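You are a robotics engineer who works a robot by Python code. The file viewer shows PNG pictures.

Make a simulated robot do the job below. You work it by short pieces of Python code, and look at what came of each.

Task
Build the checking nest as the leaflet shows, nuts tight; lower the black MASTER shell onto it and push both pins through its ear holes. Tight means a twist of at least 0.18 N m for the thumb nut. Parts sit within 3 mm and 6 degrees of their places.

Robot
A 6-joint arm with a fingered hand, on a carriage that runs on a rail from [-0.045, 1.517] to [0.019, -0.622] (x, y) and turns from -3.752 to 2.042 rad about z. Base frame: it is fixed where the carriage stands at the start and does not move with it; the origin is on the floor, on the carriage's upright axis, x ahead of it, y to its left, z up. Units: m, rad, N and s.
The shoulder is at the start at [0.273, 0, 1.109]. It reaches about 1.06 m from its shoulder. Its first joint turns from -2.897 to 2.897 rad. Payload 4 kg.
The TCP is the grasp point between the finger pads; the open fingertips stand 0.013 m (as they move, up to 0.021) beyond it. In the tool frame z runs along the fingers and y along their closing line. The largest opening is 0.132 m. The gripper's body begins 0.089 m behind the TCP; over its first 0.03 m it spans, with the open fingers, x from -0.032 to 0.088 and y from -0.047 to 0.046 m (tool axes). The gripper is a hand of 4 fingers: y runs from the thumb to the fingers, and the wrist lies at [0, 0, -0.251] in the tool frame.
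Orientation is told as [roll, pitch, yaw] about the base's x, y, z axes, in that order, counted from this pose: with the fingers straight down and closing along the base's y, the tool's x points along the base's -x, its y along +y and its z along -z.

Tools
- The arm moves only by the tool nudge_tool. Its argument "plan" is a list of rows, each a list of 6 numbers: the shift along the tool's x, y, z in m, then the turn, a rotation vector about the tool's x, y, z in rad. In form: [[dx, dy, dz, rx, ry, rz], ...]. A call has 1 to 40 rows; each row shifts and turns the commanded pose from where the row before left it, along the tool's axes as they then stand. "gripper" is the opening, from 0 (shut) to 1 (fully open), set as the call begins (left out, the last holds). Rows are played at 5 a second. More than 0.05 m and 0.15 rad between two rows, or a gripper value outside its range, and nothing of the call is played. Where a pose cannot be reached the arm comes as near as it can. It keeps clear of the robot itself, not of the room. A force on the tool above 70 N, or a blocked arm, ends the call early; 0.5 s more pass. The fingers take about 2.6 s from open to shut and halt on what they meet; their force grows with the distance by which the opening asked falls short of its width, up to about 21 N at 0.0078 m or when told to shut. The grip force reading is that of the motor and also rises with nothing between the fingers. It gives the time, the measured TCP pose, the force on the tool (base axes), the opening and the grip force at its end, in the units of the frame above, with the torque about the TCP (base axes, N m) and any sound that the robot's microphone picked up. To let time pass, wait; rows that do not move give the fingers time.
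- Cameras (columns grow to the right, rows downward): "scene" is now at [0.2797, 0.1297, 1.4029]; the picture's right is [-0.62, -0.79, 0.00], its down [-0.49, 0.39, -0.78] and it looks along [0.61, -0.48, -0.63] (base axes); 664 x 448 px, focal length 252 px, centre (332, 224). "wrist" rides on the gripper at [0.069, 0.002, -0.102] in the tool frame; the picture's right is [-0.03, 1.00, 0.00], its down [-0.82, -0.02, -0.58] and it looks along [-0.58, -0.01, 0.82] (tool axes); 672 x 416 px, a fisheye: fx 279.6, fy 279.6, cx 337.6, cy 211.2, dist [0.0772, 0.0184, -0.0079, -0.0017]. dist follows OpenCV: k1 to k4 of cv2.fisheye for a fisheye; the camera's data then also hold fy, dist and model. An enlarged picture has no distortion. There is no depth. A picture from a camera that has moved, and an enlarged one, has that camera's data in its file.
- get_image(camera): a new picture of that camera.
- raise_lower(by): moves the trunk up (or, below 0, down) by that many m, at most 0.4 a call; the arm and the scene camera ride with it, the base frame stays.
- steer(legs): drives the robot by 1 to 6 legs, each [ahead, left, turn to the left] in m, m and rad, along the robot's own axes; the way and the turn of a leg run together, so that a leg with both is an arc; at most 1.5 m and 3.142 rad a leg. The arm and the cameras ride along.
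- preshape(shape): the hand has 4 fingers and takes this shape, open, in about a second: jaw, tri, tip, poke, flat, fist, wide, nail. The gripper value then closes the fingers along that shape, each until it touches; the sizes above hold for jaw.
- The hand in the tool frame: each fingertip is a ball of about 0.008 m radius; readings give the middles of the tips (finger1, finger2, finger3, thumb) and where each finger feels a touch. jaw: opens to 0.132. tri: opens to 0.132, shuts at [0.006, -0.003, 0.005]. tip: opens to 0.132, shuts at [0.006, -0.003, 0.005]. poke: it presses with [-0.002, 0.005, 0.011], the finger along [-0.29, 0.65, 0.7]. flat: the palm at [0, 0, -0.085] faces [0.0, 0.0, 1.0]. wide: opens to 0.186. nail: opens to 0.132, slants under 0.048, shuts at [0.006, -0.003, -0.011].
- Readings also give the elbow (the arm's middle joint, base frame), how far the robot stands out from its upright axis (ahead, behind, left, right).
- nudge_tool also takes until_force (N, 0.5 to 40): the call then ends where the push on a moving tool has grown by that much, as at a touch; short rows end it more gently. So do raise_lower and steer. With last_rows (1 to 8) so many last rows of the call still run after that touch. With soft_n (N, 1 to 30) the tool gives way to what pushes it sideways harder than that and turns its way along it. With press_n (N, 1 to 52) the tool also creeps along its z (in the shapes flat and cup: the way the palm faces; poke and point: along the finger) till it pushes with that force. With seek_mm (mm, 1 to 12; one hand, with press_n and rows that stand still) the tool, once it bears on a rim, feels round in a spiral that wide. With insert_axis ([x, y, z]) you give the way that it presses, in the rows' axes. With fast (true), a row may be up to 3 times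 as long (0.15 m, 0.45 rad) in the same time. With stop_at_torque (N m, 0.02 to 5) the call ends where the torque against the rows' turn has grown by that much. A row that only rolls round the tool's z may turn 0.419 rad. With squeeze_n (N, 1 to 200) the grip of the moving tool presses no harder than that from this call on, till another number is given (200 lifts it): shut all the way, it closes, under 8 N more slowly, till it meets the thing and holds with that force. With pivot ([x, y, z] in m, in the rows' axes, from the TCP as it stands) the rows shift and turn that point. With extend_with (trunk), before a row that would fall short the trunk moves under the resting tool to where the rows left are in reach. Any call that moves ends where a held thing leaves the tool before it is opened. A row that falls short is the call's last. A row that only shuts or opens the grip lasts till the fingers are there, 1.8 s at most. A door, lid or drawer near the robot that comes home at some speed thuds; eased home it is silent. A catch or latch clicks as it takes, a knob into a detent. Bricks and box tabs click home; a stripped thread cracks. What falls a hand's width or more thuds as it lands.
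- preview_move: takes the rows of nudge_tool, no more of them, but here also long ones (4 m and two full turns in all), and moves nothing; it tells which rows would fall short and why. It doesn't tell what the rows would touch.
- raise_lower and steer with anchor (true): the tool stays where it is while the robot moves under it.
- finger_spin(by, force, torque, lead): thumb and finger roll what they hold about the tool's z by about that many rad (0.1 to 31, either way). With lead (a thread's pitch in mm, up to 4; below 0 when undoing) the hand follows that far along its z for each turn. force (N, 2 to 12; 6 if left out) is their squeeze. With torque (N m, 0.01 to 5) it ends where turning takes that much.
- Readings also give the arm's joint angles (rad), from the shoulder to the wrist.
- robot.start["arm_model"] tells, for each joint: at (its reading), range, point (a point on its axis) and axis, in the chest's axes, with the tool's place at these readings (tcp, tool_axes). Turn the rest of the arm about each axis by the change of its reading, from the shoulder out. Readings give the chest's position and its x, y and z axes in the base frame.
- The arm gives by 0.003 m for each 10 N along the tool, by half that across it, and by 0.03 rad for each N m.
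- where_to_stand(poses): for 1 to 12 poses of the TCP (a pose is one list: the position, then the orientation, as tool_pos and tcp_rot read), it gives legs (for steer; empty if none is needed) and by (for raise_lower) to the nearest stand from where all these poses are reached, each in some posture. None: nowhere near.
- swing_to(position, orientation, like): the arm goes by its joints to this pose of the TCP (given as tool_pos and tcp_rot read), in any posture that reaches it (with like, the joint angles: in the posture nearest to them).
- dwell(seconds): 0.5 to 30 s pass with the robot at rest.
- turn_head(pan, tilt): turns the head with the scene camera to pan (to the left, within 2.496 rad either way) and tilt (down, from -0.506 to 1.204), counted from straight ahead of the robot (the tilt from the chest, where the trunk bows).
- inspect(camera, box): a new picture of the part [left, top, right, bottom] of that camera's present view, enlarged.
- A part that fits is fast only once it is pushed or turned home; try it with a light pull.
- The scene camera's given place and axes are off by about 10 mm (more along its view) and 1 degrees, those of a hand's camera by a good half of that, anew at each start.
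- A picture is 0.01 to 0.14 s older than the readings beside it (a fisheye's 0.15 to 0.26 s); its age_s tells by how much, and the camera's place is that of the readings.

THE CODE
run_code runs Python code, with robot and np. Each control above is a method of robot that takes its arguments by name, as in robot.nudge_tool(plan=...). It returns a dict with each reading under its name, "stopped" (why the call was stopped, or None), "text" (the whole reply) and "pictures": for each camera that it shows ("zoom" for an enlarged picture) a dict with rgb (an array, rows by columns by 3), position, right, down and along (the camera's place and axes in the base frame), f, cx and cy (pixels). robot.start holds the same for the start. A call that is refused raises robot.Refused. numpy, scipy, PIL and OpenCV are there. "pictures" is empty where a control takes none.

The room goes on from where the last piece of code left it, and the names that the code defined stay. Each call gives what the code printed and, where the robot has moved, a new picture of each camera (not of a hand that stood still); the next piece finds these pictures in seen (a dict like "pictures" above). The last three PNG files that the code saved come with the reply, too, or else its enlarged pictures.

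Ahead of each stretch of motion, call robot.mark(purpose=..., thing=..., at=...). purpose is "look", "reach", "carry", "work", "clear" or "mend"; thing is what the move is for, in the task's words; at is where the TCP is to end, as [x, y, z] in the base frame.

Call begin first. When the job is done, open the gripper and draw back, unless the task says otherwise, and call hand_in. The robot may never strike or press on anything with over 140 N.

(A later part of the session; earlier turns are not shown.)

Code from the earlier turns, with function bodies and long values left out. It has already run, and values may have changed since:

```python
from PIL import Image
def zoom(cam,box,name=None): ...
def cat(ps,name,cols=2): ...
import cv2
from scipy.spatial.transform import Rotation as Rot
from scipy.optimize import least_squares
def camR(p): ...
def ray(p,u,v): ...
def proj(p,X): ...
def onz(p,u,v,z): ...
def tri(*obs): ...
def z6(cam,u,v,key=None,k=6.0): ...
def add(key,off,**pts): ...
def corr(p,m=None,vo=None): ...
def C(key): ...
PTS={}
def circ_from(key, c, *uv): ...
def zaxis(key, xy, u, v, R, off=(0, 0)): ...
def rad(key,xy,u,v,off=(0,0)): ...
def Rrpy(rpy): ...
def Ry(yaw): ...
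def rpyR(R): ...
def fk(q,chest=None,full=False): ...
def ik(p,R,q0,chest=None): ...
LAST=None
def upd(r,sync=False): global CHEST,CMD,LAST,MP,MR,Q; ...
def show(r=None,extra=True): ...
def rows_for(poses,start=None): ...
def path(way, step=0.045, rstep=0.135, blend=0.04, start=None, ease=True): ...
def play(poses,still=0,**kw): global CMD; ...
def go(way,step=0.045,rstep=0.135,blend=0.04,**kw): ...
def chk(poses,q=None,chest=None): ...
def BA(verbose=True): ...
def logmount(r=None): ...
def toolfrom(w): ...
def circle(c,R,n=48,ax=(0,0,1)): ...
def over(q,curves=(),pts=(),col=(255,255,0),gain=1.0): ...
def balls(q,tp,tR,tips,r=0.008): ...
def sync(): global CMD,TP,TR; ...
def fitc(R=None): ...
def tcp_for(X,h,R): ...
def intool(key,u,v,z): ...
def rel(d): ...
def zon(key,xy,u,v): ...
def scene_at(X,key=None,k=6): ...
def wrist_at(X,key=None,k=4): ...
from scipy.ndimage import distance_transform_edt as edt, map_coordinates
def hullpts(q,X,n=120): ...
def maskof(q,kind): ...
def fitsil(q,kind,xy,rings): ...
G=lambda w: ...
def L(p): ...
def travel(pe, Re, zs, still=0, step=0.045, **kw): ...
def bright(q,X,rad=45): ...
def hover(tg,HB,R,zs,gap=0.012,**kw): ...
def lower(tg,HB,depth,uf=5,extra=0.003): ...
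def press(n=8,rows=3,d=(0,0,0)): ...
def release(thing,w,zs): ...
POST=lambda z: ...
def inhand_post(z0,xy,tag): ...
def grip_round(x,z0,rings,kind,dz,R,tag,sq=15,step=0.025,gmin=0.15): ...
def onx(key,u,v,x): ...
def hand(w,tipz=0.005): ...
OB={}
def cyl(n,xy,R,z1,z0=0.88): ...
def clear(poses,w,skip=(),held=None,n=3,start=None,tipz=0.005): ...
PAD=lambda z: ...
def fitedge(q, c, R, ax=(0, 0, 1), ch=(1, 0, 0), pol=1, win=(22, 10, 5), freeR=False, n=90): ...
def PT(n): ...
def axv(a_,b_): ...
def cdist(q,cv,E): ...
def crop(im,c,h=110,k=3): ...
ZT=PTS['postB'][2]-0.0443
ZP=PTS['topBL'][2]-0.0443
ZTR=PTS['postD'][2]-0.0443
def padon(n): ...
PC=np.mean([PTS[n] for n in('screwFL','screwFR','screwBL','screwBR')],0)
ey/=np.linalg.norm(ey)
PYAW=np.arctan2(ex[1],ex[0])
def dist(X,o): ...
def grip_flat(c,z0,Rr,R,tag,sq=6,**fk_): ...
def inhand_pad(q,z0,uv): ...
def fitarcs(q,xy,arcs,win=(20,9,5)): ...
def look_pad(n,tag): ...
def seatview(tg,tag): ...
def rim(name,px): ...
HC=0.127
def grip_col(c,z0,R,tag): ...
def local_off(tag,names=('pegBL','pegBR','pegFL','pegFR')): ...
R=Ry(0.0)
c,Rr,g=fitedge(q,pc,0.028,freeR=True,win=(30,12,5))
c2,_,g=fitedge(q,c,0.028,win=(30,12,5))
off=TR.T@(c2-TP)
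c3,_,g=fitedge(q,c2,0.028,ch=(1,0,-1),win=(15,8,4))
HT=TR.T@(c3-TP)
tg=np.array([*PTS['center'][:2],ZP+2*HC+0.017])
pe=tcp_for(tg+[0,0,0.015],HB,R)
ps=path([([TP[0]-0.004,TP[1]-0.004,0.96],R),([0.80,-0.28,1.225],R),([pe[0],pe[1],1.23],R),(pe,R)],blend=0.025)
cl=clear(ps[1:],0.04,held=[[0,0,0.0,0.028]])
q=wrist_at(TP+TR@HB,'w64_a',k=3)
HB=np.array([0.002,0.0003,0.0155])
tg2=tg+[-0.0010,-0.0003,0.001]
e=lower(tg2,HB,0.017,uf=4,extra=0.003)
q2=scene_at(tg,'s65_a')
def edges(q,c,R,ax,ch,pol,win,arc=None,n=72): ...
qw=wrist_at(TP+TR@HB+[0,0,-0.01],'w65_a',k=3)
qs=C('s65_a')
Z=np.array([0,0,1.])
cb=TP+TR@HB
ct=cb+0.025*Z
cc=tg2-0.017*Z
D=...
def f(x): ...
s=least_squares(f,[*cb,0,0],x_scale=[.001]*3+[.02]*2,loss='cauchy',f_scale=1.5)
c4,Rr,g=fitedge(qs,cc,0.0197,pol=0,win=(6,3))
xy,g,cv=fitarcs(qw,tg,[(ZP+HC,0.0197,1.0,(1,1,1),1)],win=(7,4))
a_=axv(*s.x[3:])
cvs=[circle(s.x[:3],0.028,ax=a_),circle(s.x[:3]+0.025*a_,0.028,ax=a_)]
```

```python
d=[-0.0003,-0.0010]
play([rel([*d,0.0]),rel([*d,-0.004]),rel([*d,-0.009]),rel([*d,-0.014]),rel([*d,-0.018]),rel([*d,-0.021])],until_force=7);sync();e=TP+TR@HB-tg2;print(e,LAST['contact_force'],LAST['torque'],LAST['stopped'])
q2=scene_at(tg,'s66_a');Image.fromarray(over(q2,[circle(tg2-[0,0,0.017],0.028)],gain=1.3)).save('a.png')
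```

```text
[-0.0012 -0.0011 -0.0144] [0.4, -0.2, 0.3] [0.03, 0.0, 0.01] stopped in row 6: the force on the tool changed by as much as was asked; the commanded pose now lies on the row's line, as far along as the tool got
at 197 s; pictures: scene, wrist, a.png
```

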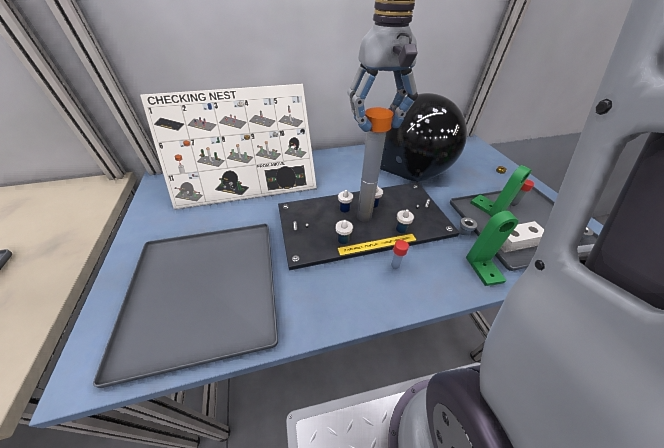

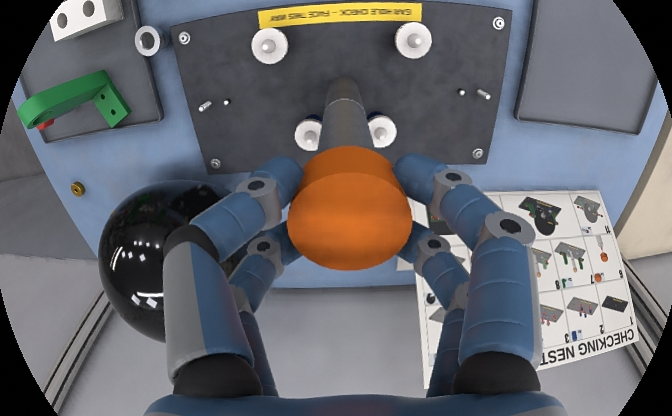

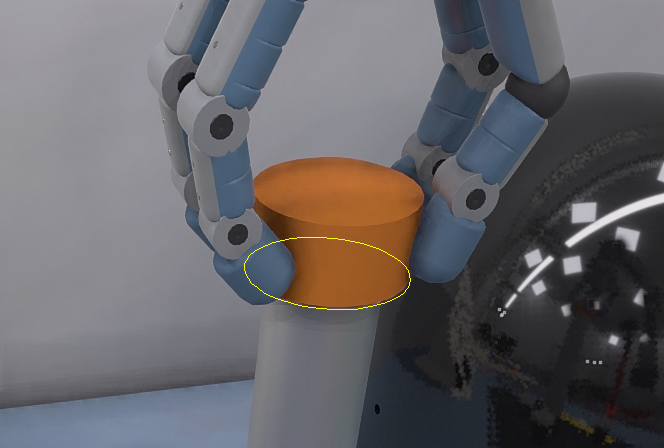

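```python
press(6,3)
release('orange cap',0.072,1.21);cyl('column_cap',PTS['center'],0.028,ZP+2*HC+0.026,ZP+2*HC)
A=C('s1_f');B=C('w1_b');Cc=C('w2_c')
def T2(*o): X,r_=tri(*o);return X,max(r_)
pts={'footNR':T2((A,1022-664,417),(B,1011-672,174),(Cc,164,950-672)),'footNL':T2((A,902-664,433),(B,1107-672,176),(Cc,164,904-672)),'upL':T2((A,833-664,310),(B,1094-672,260)),'upR':T2((A,936-664,296),(B,1000-672,259)),'backL':T2((A,789-664,280),(Cc,297,892-672)),'hole':T2((A,1020-664,108),(B,1072-672,449))}
u_=PTS['br1s']-PTS['br1d'];u_[2]=0;print(np.linalg.norm(u_),np.degrees(np.arctan2(u_[1],u_[0])));u_/=np.linalg.norm(u_);v_=np.cross([0,0,1],u_)
for k,(X,r_) in pts.items(): d=X-PTS['br1s'];print(k,np.array([d@u_,d@v_,X[2]-ZT]),r_)
print(PTS['br1s'],PTS['br1d'],PTS['br2s'],PTS['br2d'],PTS['studL'],PTS['dowelL'],PTS['studR'],PTS['dowelR'],ZT,ZP)
```

```text
pressed: moved [ 0.0003  0.     -0.0002] F [0.5, 0.1, 5.3] []
0.029820044171910455 176.78858712342583
footNR [0.0174 0.023  0.0109] 0.0008
footNL [ 0.0166 -0.0246  0.0103] 0.0019
upL [-0.0383 -0.0245  0.0132] 0.0
upR [-0.0397  0.0231  0.0119] 0.0008
backL [-0.0638 -0.024  -0.0004] 0.0001
hole [-0.04   -0.0004  0.1277] 0.0003
[ 0.5449 -0.6564  0.8903] [ 0.5747 -0.658   0.8904] [ 0.7808 -0.7944  0.894 ] [ 0.7525 -0.8044  0.8948] [ 0.7781 -0.2384  0.9213] [ 0.7794 -0.2685  0.9033] [ 0.7892 -0.6179  0.9212] [ 0.7886 -0.5886  0.9034] 0.8794844404267225 0.89525028084253
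at 200 s; pictures: scene, wrist
```

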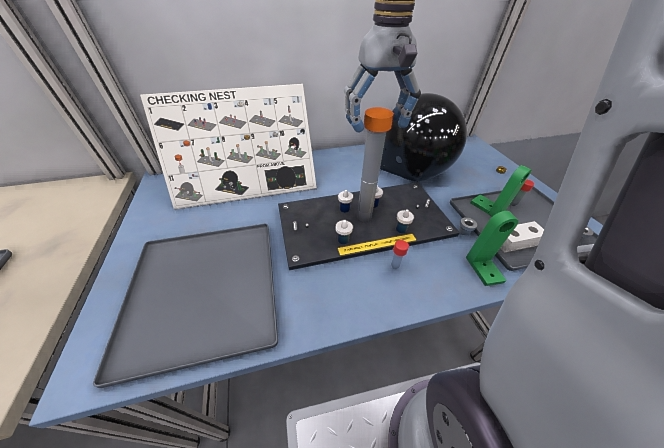

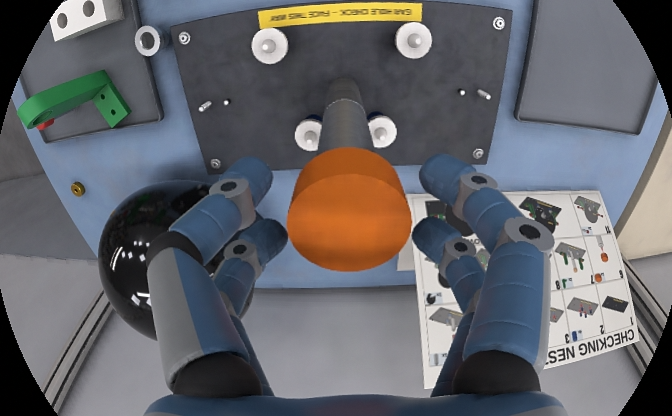

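```python
def br_parts():
    foot=np.array([[u,v,z] for u in(-0.064,0.017) for v in(-0.024,0.024) for z in(0,0.0115)])
    t=np.linspace(0,np.pi,25);prof=[(-0.024,0),(0.024,0)]+[(0.024*np.cos(a),0.1277+0.024*np.sin(a)) for a in t]
    up=np.array([[u,v,z] for u in(-0.064,-0.040) for v,z in prof]);return foot,up,prof
def br_T(x): return np.array(x[:3]),Rot.from_rotvec([*x[4:6],0] if len(x)>4 else [0,0,0]).as_matrix()@Rot.from_rotvec([0,0,x[3]]).as_matrix()
def br_curves(x):
    o,Rb=br_T(x);f_,u_,prof=br_parts();cv=[]
    for z in(0,0.0115): cv.append(np.array([[-0.04,-0.024,z],[0.017,-0.024,z],[0.017,0.024,z],[-0.04,0.024,z]]))
    for u in(-0.064,-0.04): cv.append(np.array([[u,v,z] for v,z in prof+prof[:1]]));cv.append(circle([u,0,0.1277],0.015,ax=(1,0,0)))
    cv+=[circle([0,0,0.0115],0.0045),circle([-0.03,0,0.0115],0.0042)];return [o+c@Rb.T for c in cv]
def gmask(q):
    im=cv2.GaussianBlur(q['rgb'],(3,3),0).astype(float);r,g,b=im[...,0],im[...,1],im[...,2];return (g>1.45*r)&(g>1.2*b)
def br_sil(q,x):
    o,Rb=br_T(x);f_,u_,_=br_parts();H=[cv2.convexHull(proj(q,o+X@Rb.T).astype(np.float32),returnPoints=False)[:,0] for X in(f_,u_)];out=[]
    for i,(X,h) in enumerate(zip((f_,u_),H)):
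        Y=(f_,u_)[1-i];oth=proj(q,o+Y[H[1-i]]@Rb.T).astype(np.float32)
        for a_,b_ in zip(h,np.roll(h,-1)):
            n=max(1,int(np.linalg.norm(X[a_]-X[b_])/0.002))
            for t in(np.arange(n)+.5)/n:
                p_=X[a_]+(X[b_]-X[a_])*t;uv=proj(q,o+Rb@p_)[0]
                if 3<uv[0]<q['rgb'].shape[1]-3 and 3<uv[1]<q['rgb'].shape[0]-3 and cv2.pointPolygonTest(oth,(float(uv[0]),float(uv[1])),True)<1: out.append(p_)
    return np.array(out)
def br_fit(qs,x,free=(0,1,3),scales=(6,2,1.5)):
    x=np.array(list(x)+[0]*(6-len(x)),float);free=list(free);SD=[]
    for q in qs: m=gmask(q);SD.append(cv2.GaussianBlur((edt(~m)-edt(m)).astype(np.float32),(0,0),0.8))
    for sc in scales:
        S=[br_sil(q,x) for q in qs]
        def f(y):
            z=x.copy();z[free]=y;o,Rb=br_T(z);r=[]
            for q,sd,X in zip(qs,SD,S): uv=proj(q,o+X@Rb.T);r.append(map_coordinates(sd,[uv[:,1]-.5,uv[:,0]-.5],order=1,mode='nearest'))
            return np.concatenate(r)
        s=least_squares(f,x[free],loss='cauchy',f_scale=sc,x_scale=np.array([.001,.001,.001,.02,.01,.01])[free],jac='3-point');x[free]=s.x
    return x,float(np.mean(abs(s.fun)<2.5))
B1,g=br_fit([C('s1_f'),C('w1_b'),C('w2_c')],[*PTS['br1s'][:2],ZT,np.radians(176.8)]);print(B1,np.degrees(B1[3]),g)
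B2,g=br_fit([C('s1_g'),C('w1_c'),C('w2_c')],[*PTS['br2s'][:2],ZTR,np.radians(19.5)]);print(B2,np.degrees(B2[3]),g)
def br_pt(x,p_): o,Rb=br_T(x);return o+Rb@np.array(p_)
for n,Bx in(('br1',B1),('br2',B2)): cyl(n,br_pt(Bx,[-0.052,0,0]),0.026,Bx[2]+0.152);cyl(n+'_foot',br_pt(Bx,[-0.01,0,0]),0.03,Bx[2]+0.012)
pg=br_pt(B1,[-0.052,0,0.108]);R=Ry(B1[3]-np.pi*1.5);print(pg,rpyR(R),ik(pg,R,Q))
robot.mark(purpose='reach',thing='green bracket 1',at=L(pg))
ps=path([([TP[0],TP[1],1.215],TR),([0.69,-0.52,1.21],Ry(-0.5)),(pg+[0,0,0.10],R),(pg+[0,0,0.07],R)],blend=0.02);chk(ps);cl=clear(ps[2:],0.06);print(cl);assert cl[0][1]>0.005
play(ps,gripper=G(0.072));sync()
q=wrist_at(br_pt(B1,[-0.035,0,0.07]),'w67_a',k=2.5);x,g=br_fit([q],B1);print(x-B1,g)
Image.fromarray(over(q,br_curves(x))).save('a.png')
```

```text
[ 0.5447 -0.6561  0.8795  3.092   0.      0.    ] 177.16122721217613 0.9276073619631902
[ 0.7801 -0.7934  0.8838  0.3996  0.      0.    ] 22.8938965824071 0.9015606242496998
[ 0.5967 -0.6587  0.9875] [ 0.      0.     -1.6203] (array([ 0.7212,  0.2047,  0.    ,  2.2192,  0.0001,  0.7177, -0.6673]), 1.5896521304423693e-09)
n 15 worst 0.0 qmin [ 0.0776 -0.0057  1.6306  0.0001  0.9134 -1.6458] qmax [ 0.7212  0.1853  2.1316  0.001   1.3647 -0.6673]
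[('br1', 0.017), ('column_cap', 0.023), ('column', 0.033)]
[-0.0011 -0.0015  0.     -0.0046  0.      0.    ] 0.8755555555555555
at 203 s; pictures: scene, wrist, a.png
```

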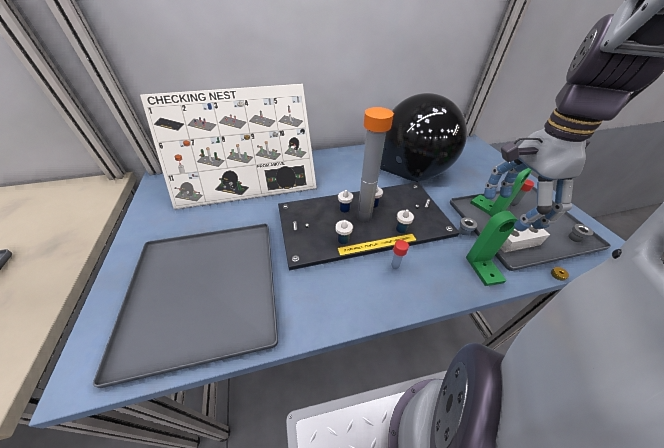

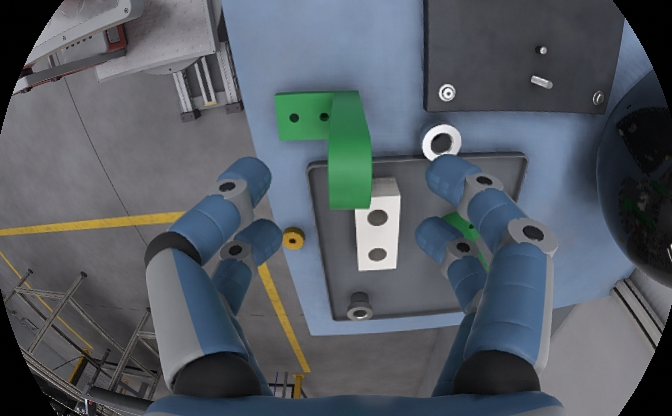

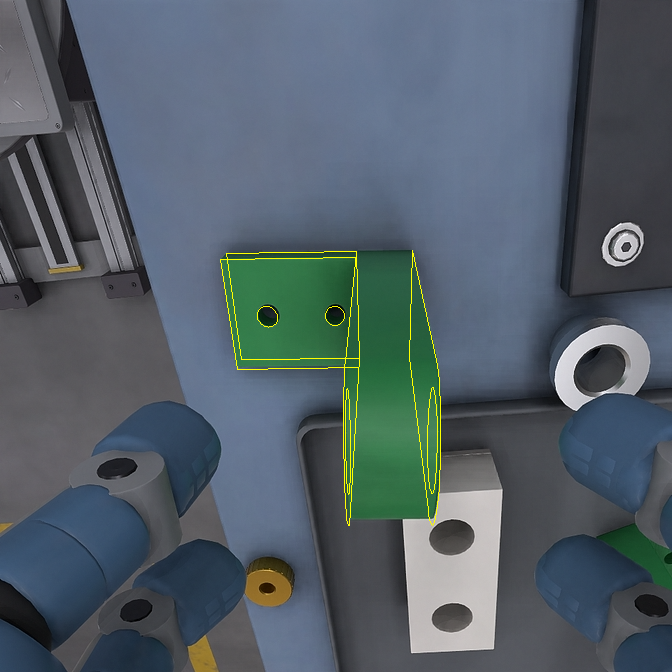

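```python
wrist_at(PTS['bush1'],'w67_b',k=6);wrist_at(PTS['nut1'],'w67_c',k=6);wrist_at(PTS['bush2'],'w67_d',k=6)
def grip_br(x,tag):
    pg=br_pt(x,[-0.052,0,0.108]);R=Ry((x[3]-np.pi/2+np.pi/2)%np.pi-np.pi/2-np.pi/2)
    go([(pg,R)],step=0.025,gripper=G(0.046));sync()
    q=wrist_at(br_pt(x,[-0.035,0,0.06]),tag+'_a',k=2.2);x2,g=br_fit([q],x);off=TR.T@(br_pt(x2,[-0.052,0,0.108])-TP);print('before closing',off,g,rpyR(TR),x2[3])
    if g<0.4 or np.linalg.norm(off[:2])>0.004:
        Image.fromarray(over(q,br_curves(x2))).save('a.png');raise RuntimeError('off')
    play([],still=1,gripper=0,squeeze_n=200);sync();print('w',LAST['grip_width'],'ff',LAST['finger_force'],'F',LAST['contact_force'],'touch',LAST.get('touch'))
    q=wrist_at(br_pt(x,[-0.035,0,0.06]),tag+'b_a',k=2.2);x3,g=br_fit([q],x2);print(x3-x2,g)
    Image.fromarray(over(q,br_curves(x3))).save('a.png');o,Rb=br_T(x3);return TR.T@(o-TP),TR.T@Rb
print((x[3]-np.pi/2+np.pi/2)%np.pi-np.pi)
ho,hR=grip_br(x,'w68') if abs(((x[3])%np.pi-np.pi)-0)>9 else (None,None)
```

```text
-0.054126534069592225
at 203 s; pictures: 513_zoom.png, 515_zoom.png, 517_zoom.png
```

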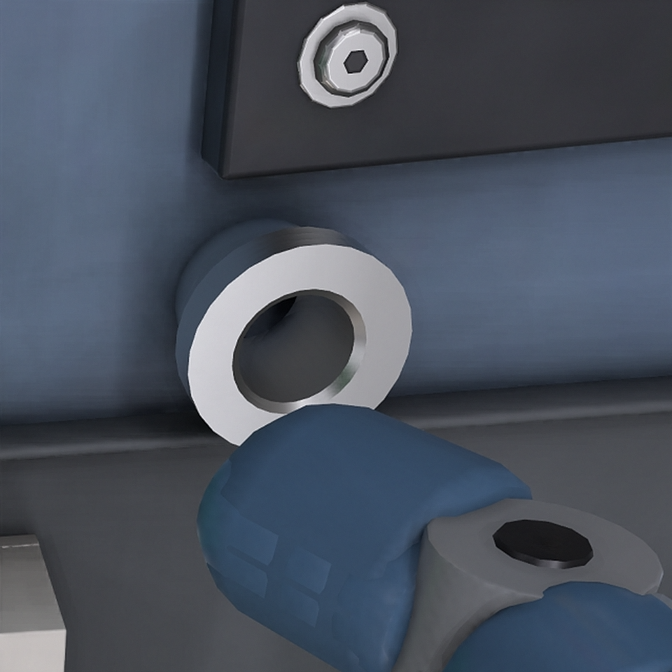

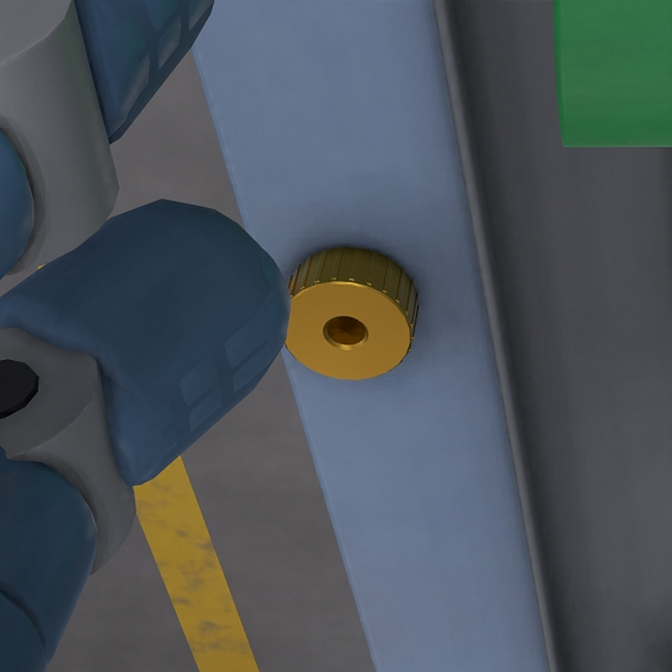

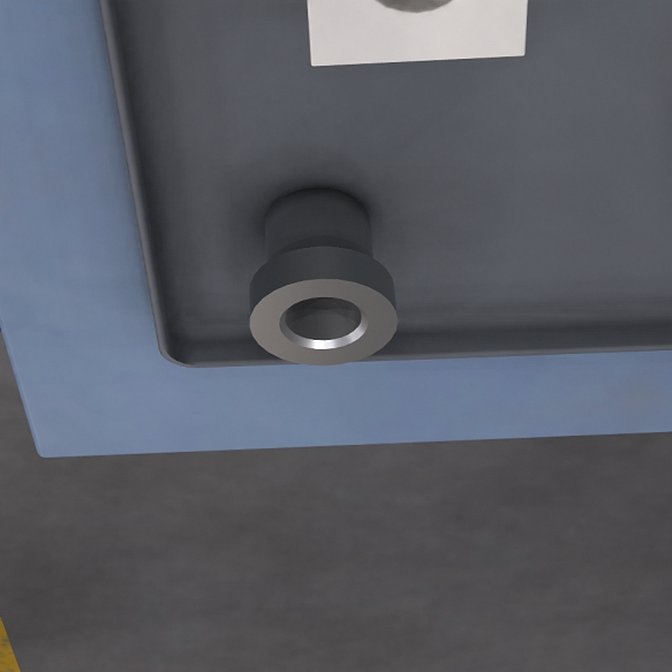

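```python
def grip_br(x,yaw,tag):
    pg=br_pt(x,[-0.052,0,0.108]);R=Ry(yaw)
    go([(pg,R)],step=0.025,gripper=G(0.046));sync()
    q=wrist_at(br_pt(x,[-0.035,0,0.06]),tag+'_a',k=2.2);x2,g=br_fit([q],x);off=TR.T@(br_pt(x2,[-0.052,0,0.108])-TP);print('before closing',off,g,rpyR(TR),x2[3])
    if g<0.4 or np.linalg.norm(off[:2])>0.004:
        Image.fromarray(over(q,br_curves(x2))).save('a.png');raise RuntimeError('off')
    play([],still=1,gripper=0,squeeze_n=200);sync();print('w',LAST['grip_width'],'ff',LAST['finger_force'],'F',LAST['contact_force'],'touch',LAST.get('touch'))
    q=wrist_at(br_pt(x,[-0.035,0,0.06]),tag+'b_a',k=2.2);x3,g=br_fit([q],x2);print(x3-x2,g)
    Image.fromarray(over(q,br_curves(x3))).save('a.png');o,Rb=br_T(x3);return TR.T@(o-TP),TR.T@Rb
ho,hR=grip_br(x,x[3]-1.5*np.pi,'w68');print(ho)
```

```text
before closing [ 0.0013 -0.0011 -0.001 ] 0.7854077253218884 [ 0.0047 -0.0024 -1.6202] 3.0876057263035777
w 0.02 ff 20.9 F [-0.1, -0.4, -0.3] touch [[0.0182, 0.0127, 0.0054], [-0.0182, 0.0112, 0.0041], [-0.0182, -0.0127, 0.0045], [0.0192, -0.0122, 0.0047]]
[ 0.0004  0.0006  0.     -0.0061  0.      0.    ] 0.8189655172413793
[ 0.0024 -0.0533  0.1065]
at 206 s; pictures: scene, wrist, a.png
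```

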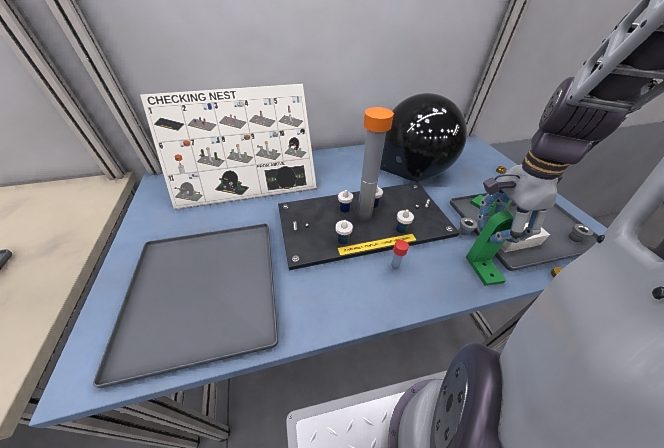

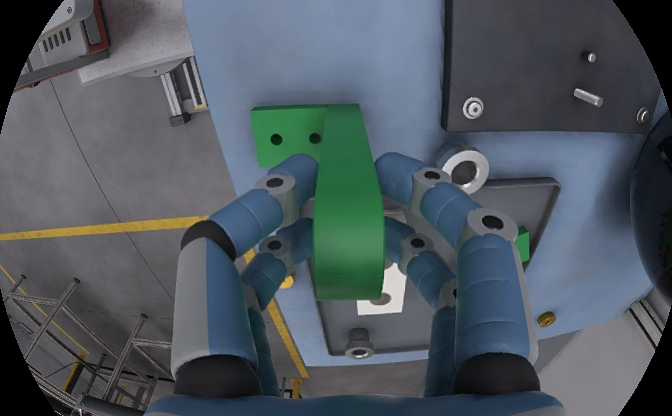

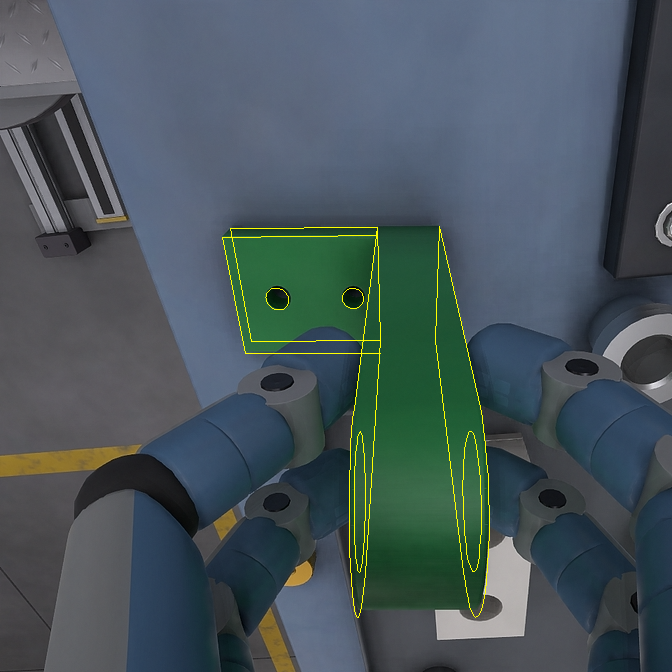

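```python
def br_held(ho,hR): return [[*(ho+hR@np.array(p_)),r_] for p_,r_ in [([u,v,0.01],0.014) for u in(0.006,-0.02,-0.05) for v in(-0.012,0.012)]+[([-0.052,v,z],0.016) for v in(-0.011,0.011) for z in(0.035,0.06,0.085)]]
def br_pose(o,yaw,ho,hR): R=Rot.from_rotvec([0,0,yaw]).as_matrix()@hR.T;return np.array(o)-R@ho,R
def br_now(ho,hR):
    Rb=TR@hR;yaw=np.arctan2(Rb[1,0],Rb[0,0]);rv=Rot.from_matrix(Rb@Rot.from_rotvec([0,0,-yaw]).as_matrix()).as_rotvec();return np.array([*(TP+TR@ho),yaw,rv[0],rv[1]])
SR=np.array([*(0.5*(PC-0.19*ey+PTS['studR']))[:2],PTS['studR'][2]]);SL=np.array([*(0.5*(PC+0.19*ey+PTS['studL']))[:2],PTS['studL'][2]]);print(SR,SL)
del OB['br1'],OB['br1_foot']
pe,R=br_pose(SR+[0,0,0.012],PYAW-np.pi/2,ho,hR);print(pe,rpyR(R))
robot.mark(purpose='carry',thing='green bracket 1',at=L(pe-[0,0,0.038]))
ps=path([([TP[0],TP[1],1.04],TR),([0.66,-0.635,1.085],Ry(-1.0)),([pe[0],pe[1],1.085],R),(pe,R)],blend=0.02);chk(ps);cl=clear(ps[1:],0.02,held=br_held(ho,hR),skip=('studR',));print(cl);assert cl[0][1]>0.008
play(ps);sync();print(LAST['stopped'],LAST['contact_force'],LAST['torque']);xn=br_now(ho,hR);print('model',xn-[*SR,PYAW-np.pi/2,0,0])
local_off('w69',('pegFR','pegBR'))
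q=wrist_at(br_pt(xn,[-0.035,0,0.05]),'w69_a',k=2.2);q2=scene_at(br_pt(xn,[-0.03,0,0.04]),'s69_a',k=5)
x,g=br_fit([q],xn,free=(0,1,3,4,5));print('wrist fit',x-xn,g)
cat([over(q,br_curves(x),[PTS['screwFR'],PTS['screwBR']]),over(q2,br_curves(x),[SR,PTS['dowelR']],gain=1.2)],'a.png')
```

```text
[ 0.7891 -0.6181  0.9212] [ 0.778  -0.2384  0.9213]
[ 0.7892 -0.5653  1.04  ] [ 0.0048 -0.0024  0.04  ]
n 16 worst 0.0 qmin [ 0.3392  0.1255  1.7568  0.0003  0.7751 -1.9494] qmax [ 0.7271  0.3711  2.1886  0.0066  1.0738 -0.6747]
[('plate', 0.034), ('pegFR_pad', 0.048), ('trayR', 0.053)]
None [0.2, -0.9, -3.0] [0.03, -0.02, -0.01]
model [ 0.0006  0.0013  0.014  -0.0024  0.0065  0.0028]
pegFR [-0.0013 -0.0018] 0.82
pegBR [-0.0005 -0.0005] 0.43
wrist fit [-0.0002  0.0007  0.     -0.0057  0.0004 -0.0246] 0.8130434782608695
at 210 s; pictures: scene, wrist, a.png
```

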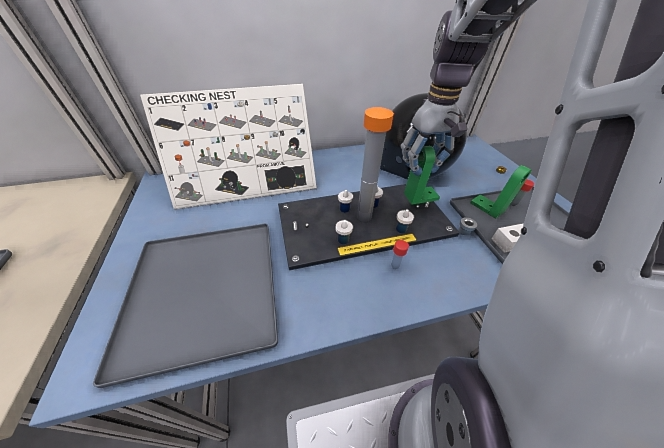

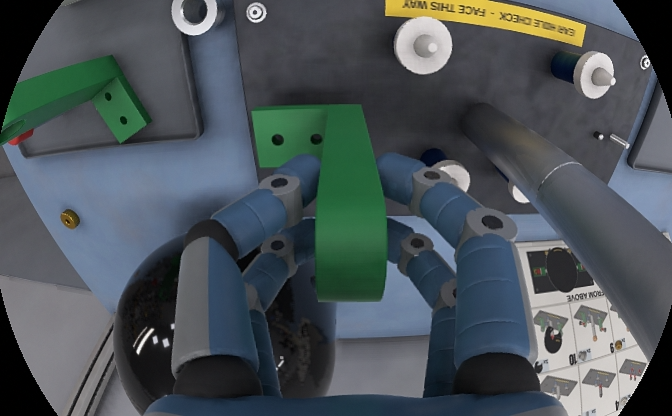

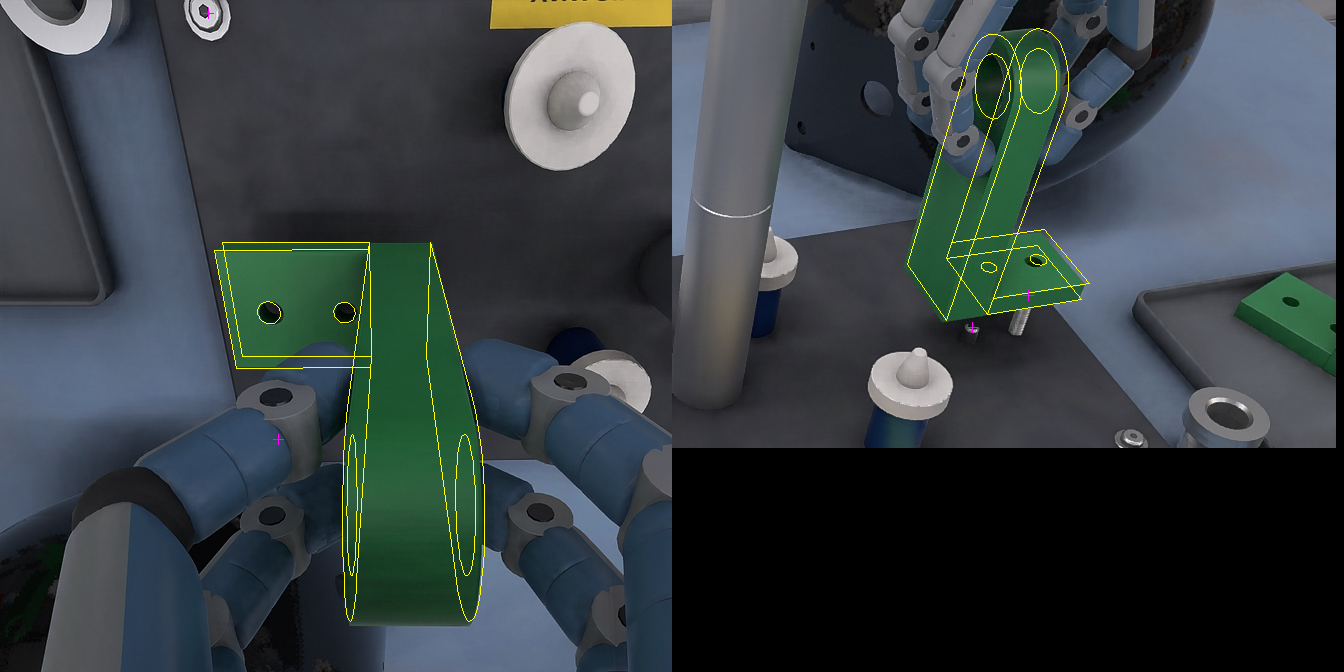

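```python
def br_lower(err,eyaw,S,uf=7):
    o=TP+TR@ho;gap=o[2]-S[2];R2=Rot.from_rotvec([0,0,-eyaw]).as_matrix()@TR;tot=o[2]-ZP+0.003;zs=[gap-0.005]
    while zs[-1]<tot-1e-4: zs.append(min(tot,zs[-1]+0.005))
    o0=o.copy();play([(o+[-err[0],-err[1],-z]-R2@ho,R2) for z in zs],until_force=uf);sync();o=TP+TR@ho
    print('moved',o-o0,'foot over plate',round(o[2]-ZP,4),'F',LAST['contact_force'],'T',LAST['torque'],bool(LAST['stopped']));return o[2]-ZP
robot.mark(purpose='work',thing='green bracket 1',at=L(TP-[0.0014,0.0035,0.04]))
h=br_lower([0.0012,0.0033],-0.006,SR)
xn=br_now(ho,hR);q=wrist_at(br_pt(xn,[-0.015,0,0.01]),'w70_a',k=5);q2=scene_at(br_pt(xn,[-0.02,0,0.02]),'s70_a',k=6)
cat([over(q,gain=1.3)[100:548],over(q2,br_curves([*SR[:2],ZP,PYAW-np.pi/2])[:2],gain=1.2)],'a.png')
```

```text
moved [-0.0011 -0.0036 -0.0388] foot over plate 0.0012 F [0.7, 1.3, -0.9] T [0.0, 0.0, 0.01] True
at 212 s; pictures: scene, wrist, a.png
```

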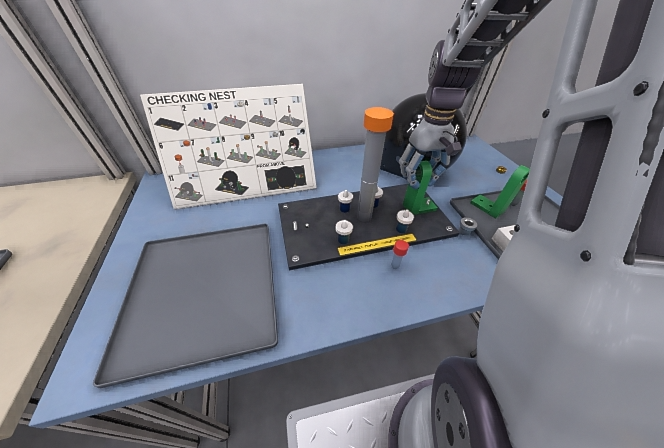

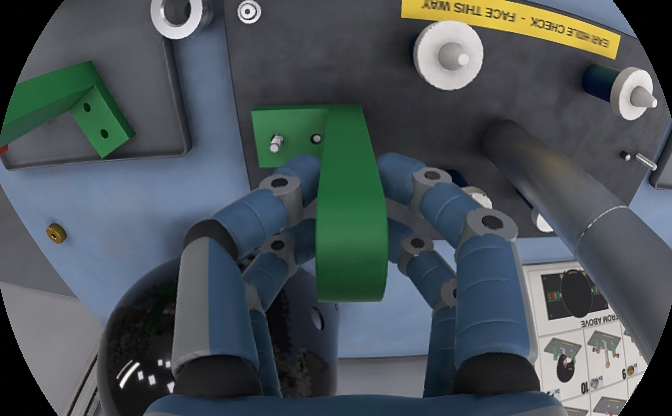

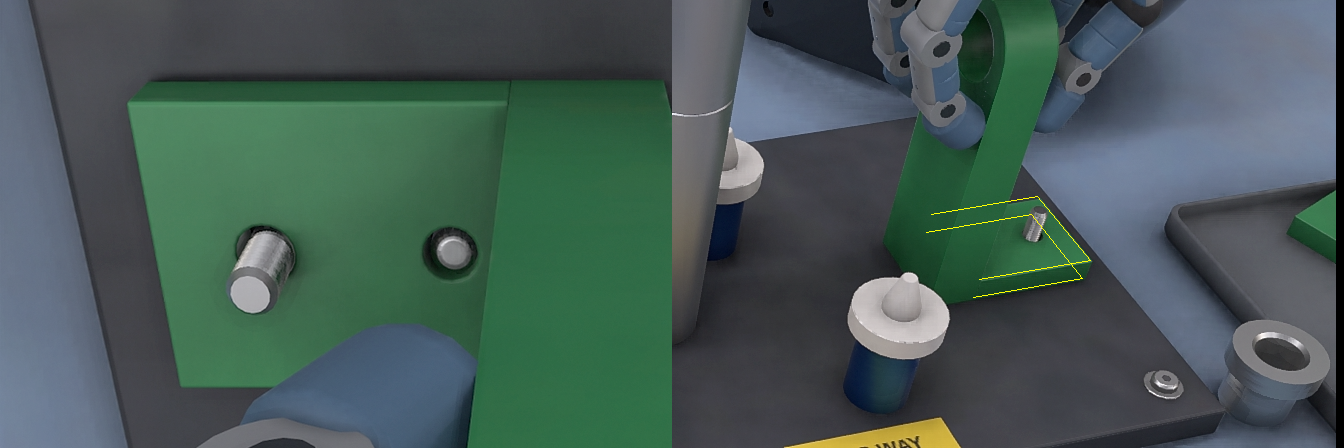

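```python
press(8,3)
release('green bracket 1',0.05,1.075)
BR=np.array([*SR[:2],ZP,PYAW-np.pi/2,0,0]);cyl('brR',br_pt(BR,[-0.052,0,0]),0.026,ZP+0.152);cyl('brR_foot',br_pt(BR,[-0.01,0,0]),0.03,ZP+0.012)
pg=br_pt(B2,[-0.052,0,0.108]);R=Ry(B2[3]-np.pi/2)
robot.mark(purpose='reach',thing='green bracket 2',at=L(pg))
ps=path([([TP[0],TP[1],1.085],TR),(pg+[0,0,0.092],R),(pg+[0,0,0.07],R)],blend=0.015);chk(ps);cl=clear(ps[2:],0.05);print(cl);assert cl[0][1]>0.005
play(ps);sync()
q=wrist_at(br_pt(B2,[-0.035,0,0.07]),'w71_a',k=2.5);x,g=br_fit([q],B2);print(x-B2,g)
wrist_at(PTS['nut2'],'w71_b',k=6);wrist_at(PTS['pin2'],'w71_c',k=6)
Image.fromarray(over(q,br_curves(x))).save('a.png')
assert g>0.6 and np.linalg.norm((x-B2)[:2])<0.006
ho,hR=grip_br(x,x[3]-np.pi/2,'w72');print(ho)
```

```text
pressed: moved [ 0.0001  0.     -0.0002] F [-1.8, 1.0, 5.1] []
n 13 worst 0.0 qmin [ 0.3414  0.3346  1.4488  0.0001  0.9452 -1.9549] qmax [ 0.767   0.5307  1.8089  0.0025  1.1785 -1.1622]
[('br2', 0.015), ('brR', 0.024), ('shell', 0.062)]
[-0.0005  0.0003  0.      0.0017  0.      0.    ] 0.8243243243243243
before closing [ 0.0001 -0.0002  0.0001] 0.8103448275862069 [-0.0017 -0.006  -1.1725] 0.39923594811498453
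w 0.0179 ff 21.1 F [0.6, 0.7, -0.5] touch [[0.0194, 0.0134, 0.0044], [-0.0181, 0.0111, 0.0046], [-0.0187, -0.0122, 0.0049], [0.0192, -0.0105, 0.0045]]
[ 0.0017 -0.0002  0.     -0.0188  0.      0.    ] 0.7835497835497836
[-0.      0.0536  0.1075]
at 222 s; pictures: scene, wrist, a.png
```

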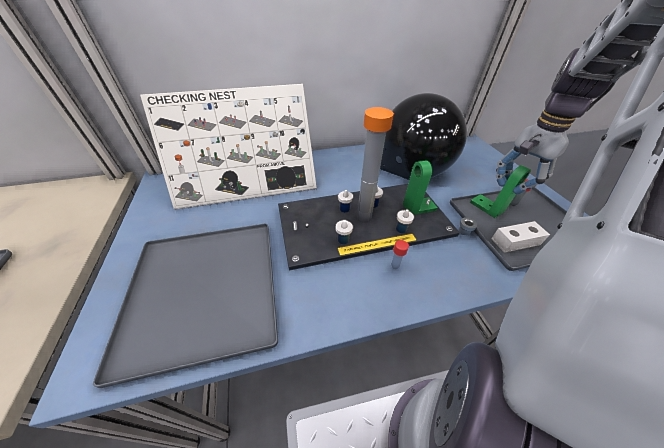

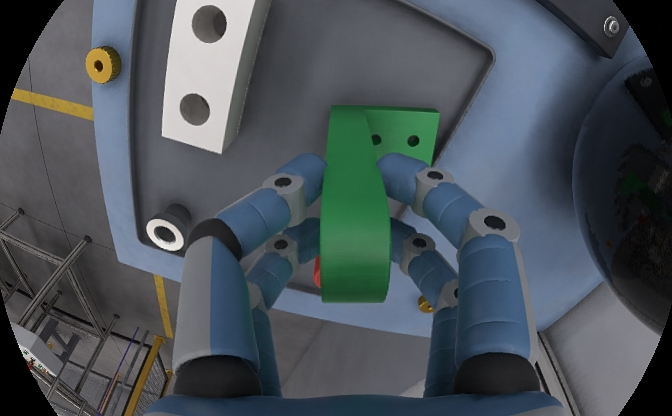

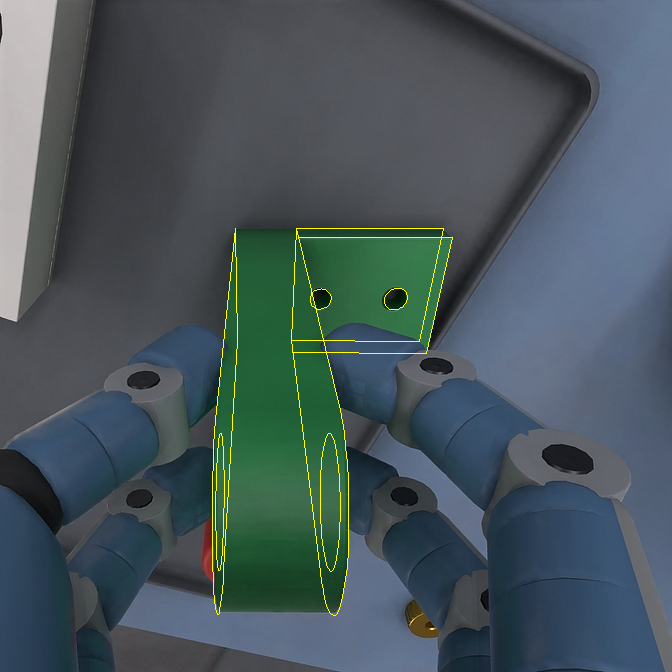

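```python
del OB['br2'],OB['br2_foot']
pe,R=br_pose(SL+[0,0,0.012],PYAW+np.pi/2,ho,hR);print(pe,rpyR(R))
robot.mark(purpose='carry',thing='green bracket 2',at=L(pe-[0,0,0.038]))
ps=path([([TP[0],TP[1],1.07],TR),([0.665,-0.62,1.10],Ry(-0.5)),([0.655,-0.43,1.10],R),([0.70,-0.30,1.10],R),([pe[0],pe[1],1.085],R),(pe,R)],blend=0.025);chk(ps);cl=clear(ps[1:],0.02,held=br_held(ho,hR),skip=('studL',));print(cl);assert cl[0][1]>0.012
play(ps);sync();print(LAST['stopped'],LAST['contact_force'],LAST['torque']);xn=br_now(ho,hR);print('model',xn-[*SL,PYAW+np.pi/2,0,0])
local_off('w73',('pegFL','pegFR'))
q=wrist_at(br_pt(xn,[-0.035,0,0.05]),'w73_a',k=2.2);q2=scene_at(br_pt(xn,[-0.03,0,0.02]),'s73_a',k=6)
x,g=br_fit([q],xn,free=(0,1,3,4));print('wrist fit',x-xn,g)
x_,g=br_fit([q2],x,free=(1,2),scales=(3,1.5));print('scene fit',x_-[*SL,PYAW+np.pi/2,0,0],g)
qs_=wrist_at(PTS['screwFL'],'w73_b',k=6);c_,Rr,g=fitedge(qs_,PTS['screwFL']-[0,0,0.003],0.008,freeR=True,ch=(1,1,1));print('screw',c_-PTS['screwFL'],Rr,g)
cat([over(q,br_curves(x),[PTS['screwFL'],PTS['screwBL']]),over(q2,br_curves(x),[SL,PTS['dowelL']],gain=1.2)],'a.png')
```

```text
[ 0.7798 -0.2918  1.0409] [-0.0017 -0.0062  0.0473]
n 18 worst 0.0 qmin [-0.2169 -0.0351  1.4884 -0.0047  0.9387 -1.7112] qmax [ 0.7639  0.5705  2.1564  0.0001  1.121  -1.1558]
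[('pin1', 0.028), ('pegFL_cone', 0.028), ('pegFR_cone', 0.03)]
None [-0.8, -0.4, -3.7] [-0.01, -0.02, 0.03]
model [-0.0035 -0.0024  0.0155 -0.0006  0.0015  0.0019]
pegFL [-0.0021  0.0012] 0.88
pegFR [-0.0029  0.0005] 0.89
wrist fit [ 0.0003 -0.0008  0.     -0.0052 -0.0081  0.    ] 0.7835497835497836
scene fit [-0.0032 -0.0033  0.0168 -0.0058 -0.0065  0.0019] 0.8245614035087719
screw [-0.0018  0.0001 -0.003 ] 0.008206844023056412 1.0
at 226 s; pictures: scene, wrist, a.png
```

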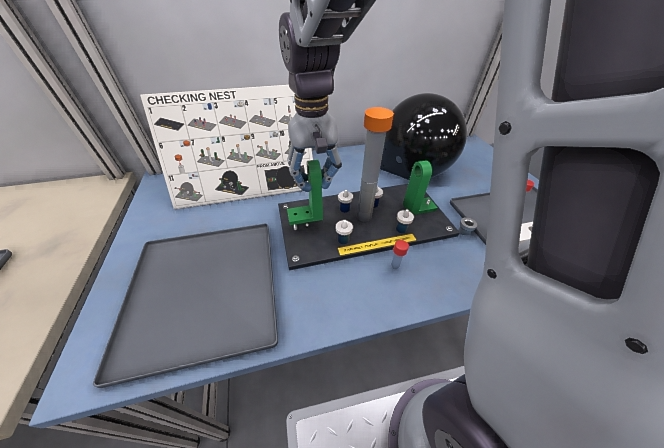

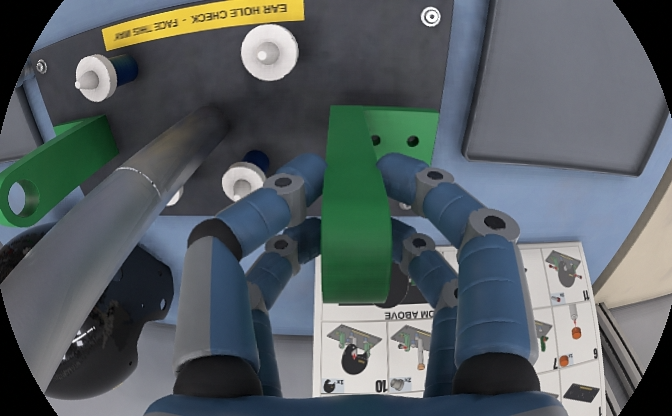

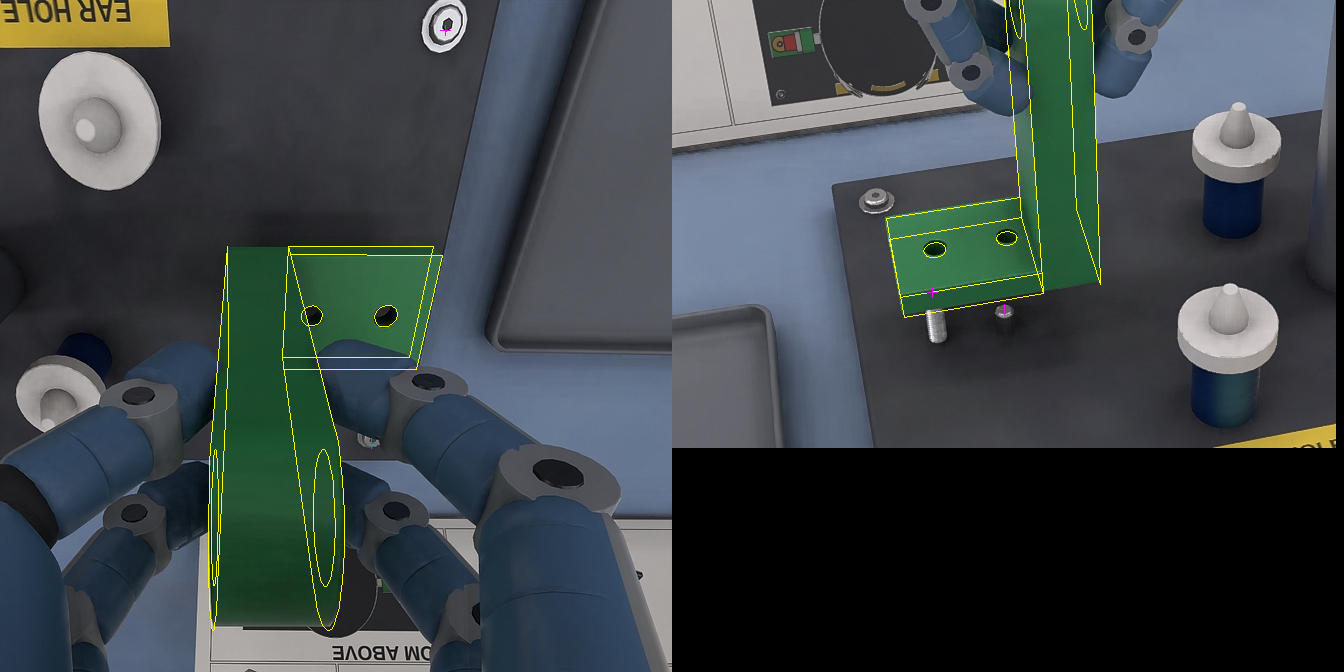

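```python
robot.mark(purpose='work',thing='green bracket 2',at=L(TP+[0.0013,0.0034,-0.041]))
h=br_lower([-0.0014,-0.0033],-0.005,SL)
if h<0.004: press(8,3)
xn=br_now(ho,hR);q=wrist_at(br_pt(xn,[-0.015,0,0.01]),'w74_a',k=5);q2=scene_at(br_pt(xn,[-0.02,0,0.02]),'s74_a',k=6)
cat([over(q,gain=1.3)[100:548],over(q2,br_curves([*SL[:2],ZP,PYAW+np.pi/2])[:2],gain=1.2)],'a.png')
for k,n,z0 in(('w67_c','nut1',ZT),('w71_b','nut2',ZT)):
    print(n,PTS[n],fitedge(C(k),PTS[n],0.014,freeR=True,win=(20,8,4)))
for k,n in(('w67_b','bush1'),('w67_d','bush2')):
    print(n,PTS[n],fitedge(C(k),PTS[n],0.019,freeR=True,pol=0,win=(12,8,4)))
print(PTS['pin1'],PTS['pin2'],fitedge(C('w3_c'),PTS['pin1'],0.014,freeR=True,pol=0,win=(8,4)))
```

```text
moved [ 0.0035  0.004  -0.0409] foot over plate 0.0007 F [-1.1, -2.8, 0.1] T [-0.07, 0.04, 0.01] True
pressed: moved [ 0.0001 -0.0003 -0.0004] F [-1.6, -4.6, 5.0] []
nut1 [ 0.5174 -0.8172  0.8918] (array([ 0.5169, -0.818 ,  0.8918]), np.float64(0.014660477914033368), 0.9111111111111111)
nut2 [ 0.9233 -0.9795  0.8918] (array([ 0.9241, -0.9779,  0.8918]), np.float64(0.01592716883973369), 0.5222222222222223)
bush1 [ 0.6896 -0.6844  0.9109] (array([ 0.6879, -0.6844,  0.9109]), np.float64(0.01997447254069864), 0.7888888888888889)
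bush2 [ 0.603  -0.9532  0.9164] (array([ 0.6019, -0.9547,  0.9164]), np.float64(0.01998477121016781), 0.8555555555555555)
[ 0.6196 -0.4526  0.9602] [ 0.7519 -0.8877  0.9656] (array([ 0.6199, -0.4558,  0.9602]), np.float64(0.014754098171085705), 1.0)
at 229 s; pictures: scene, wrist, a.png
```

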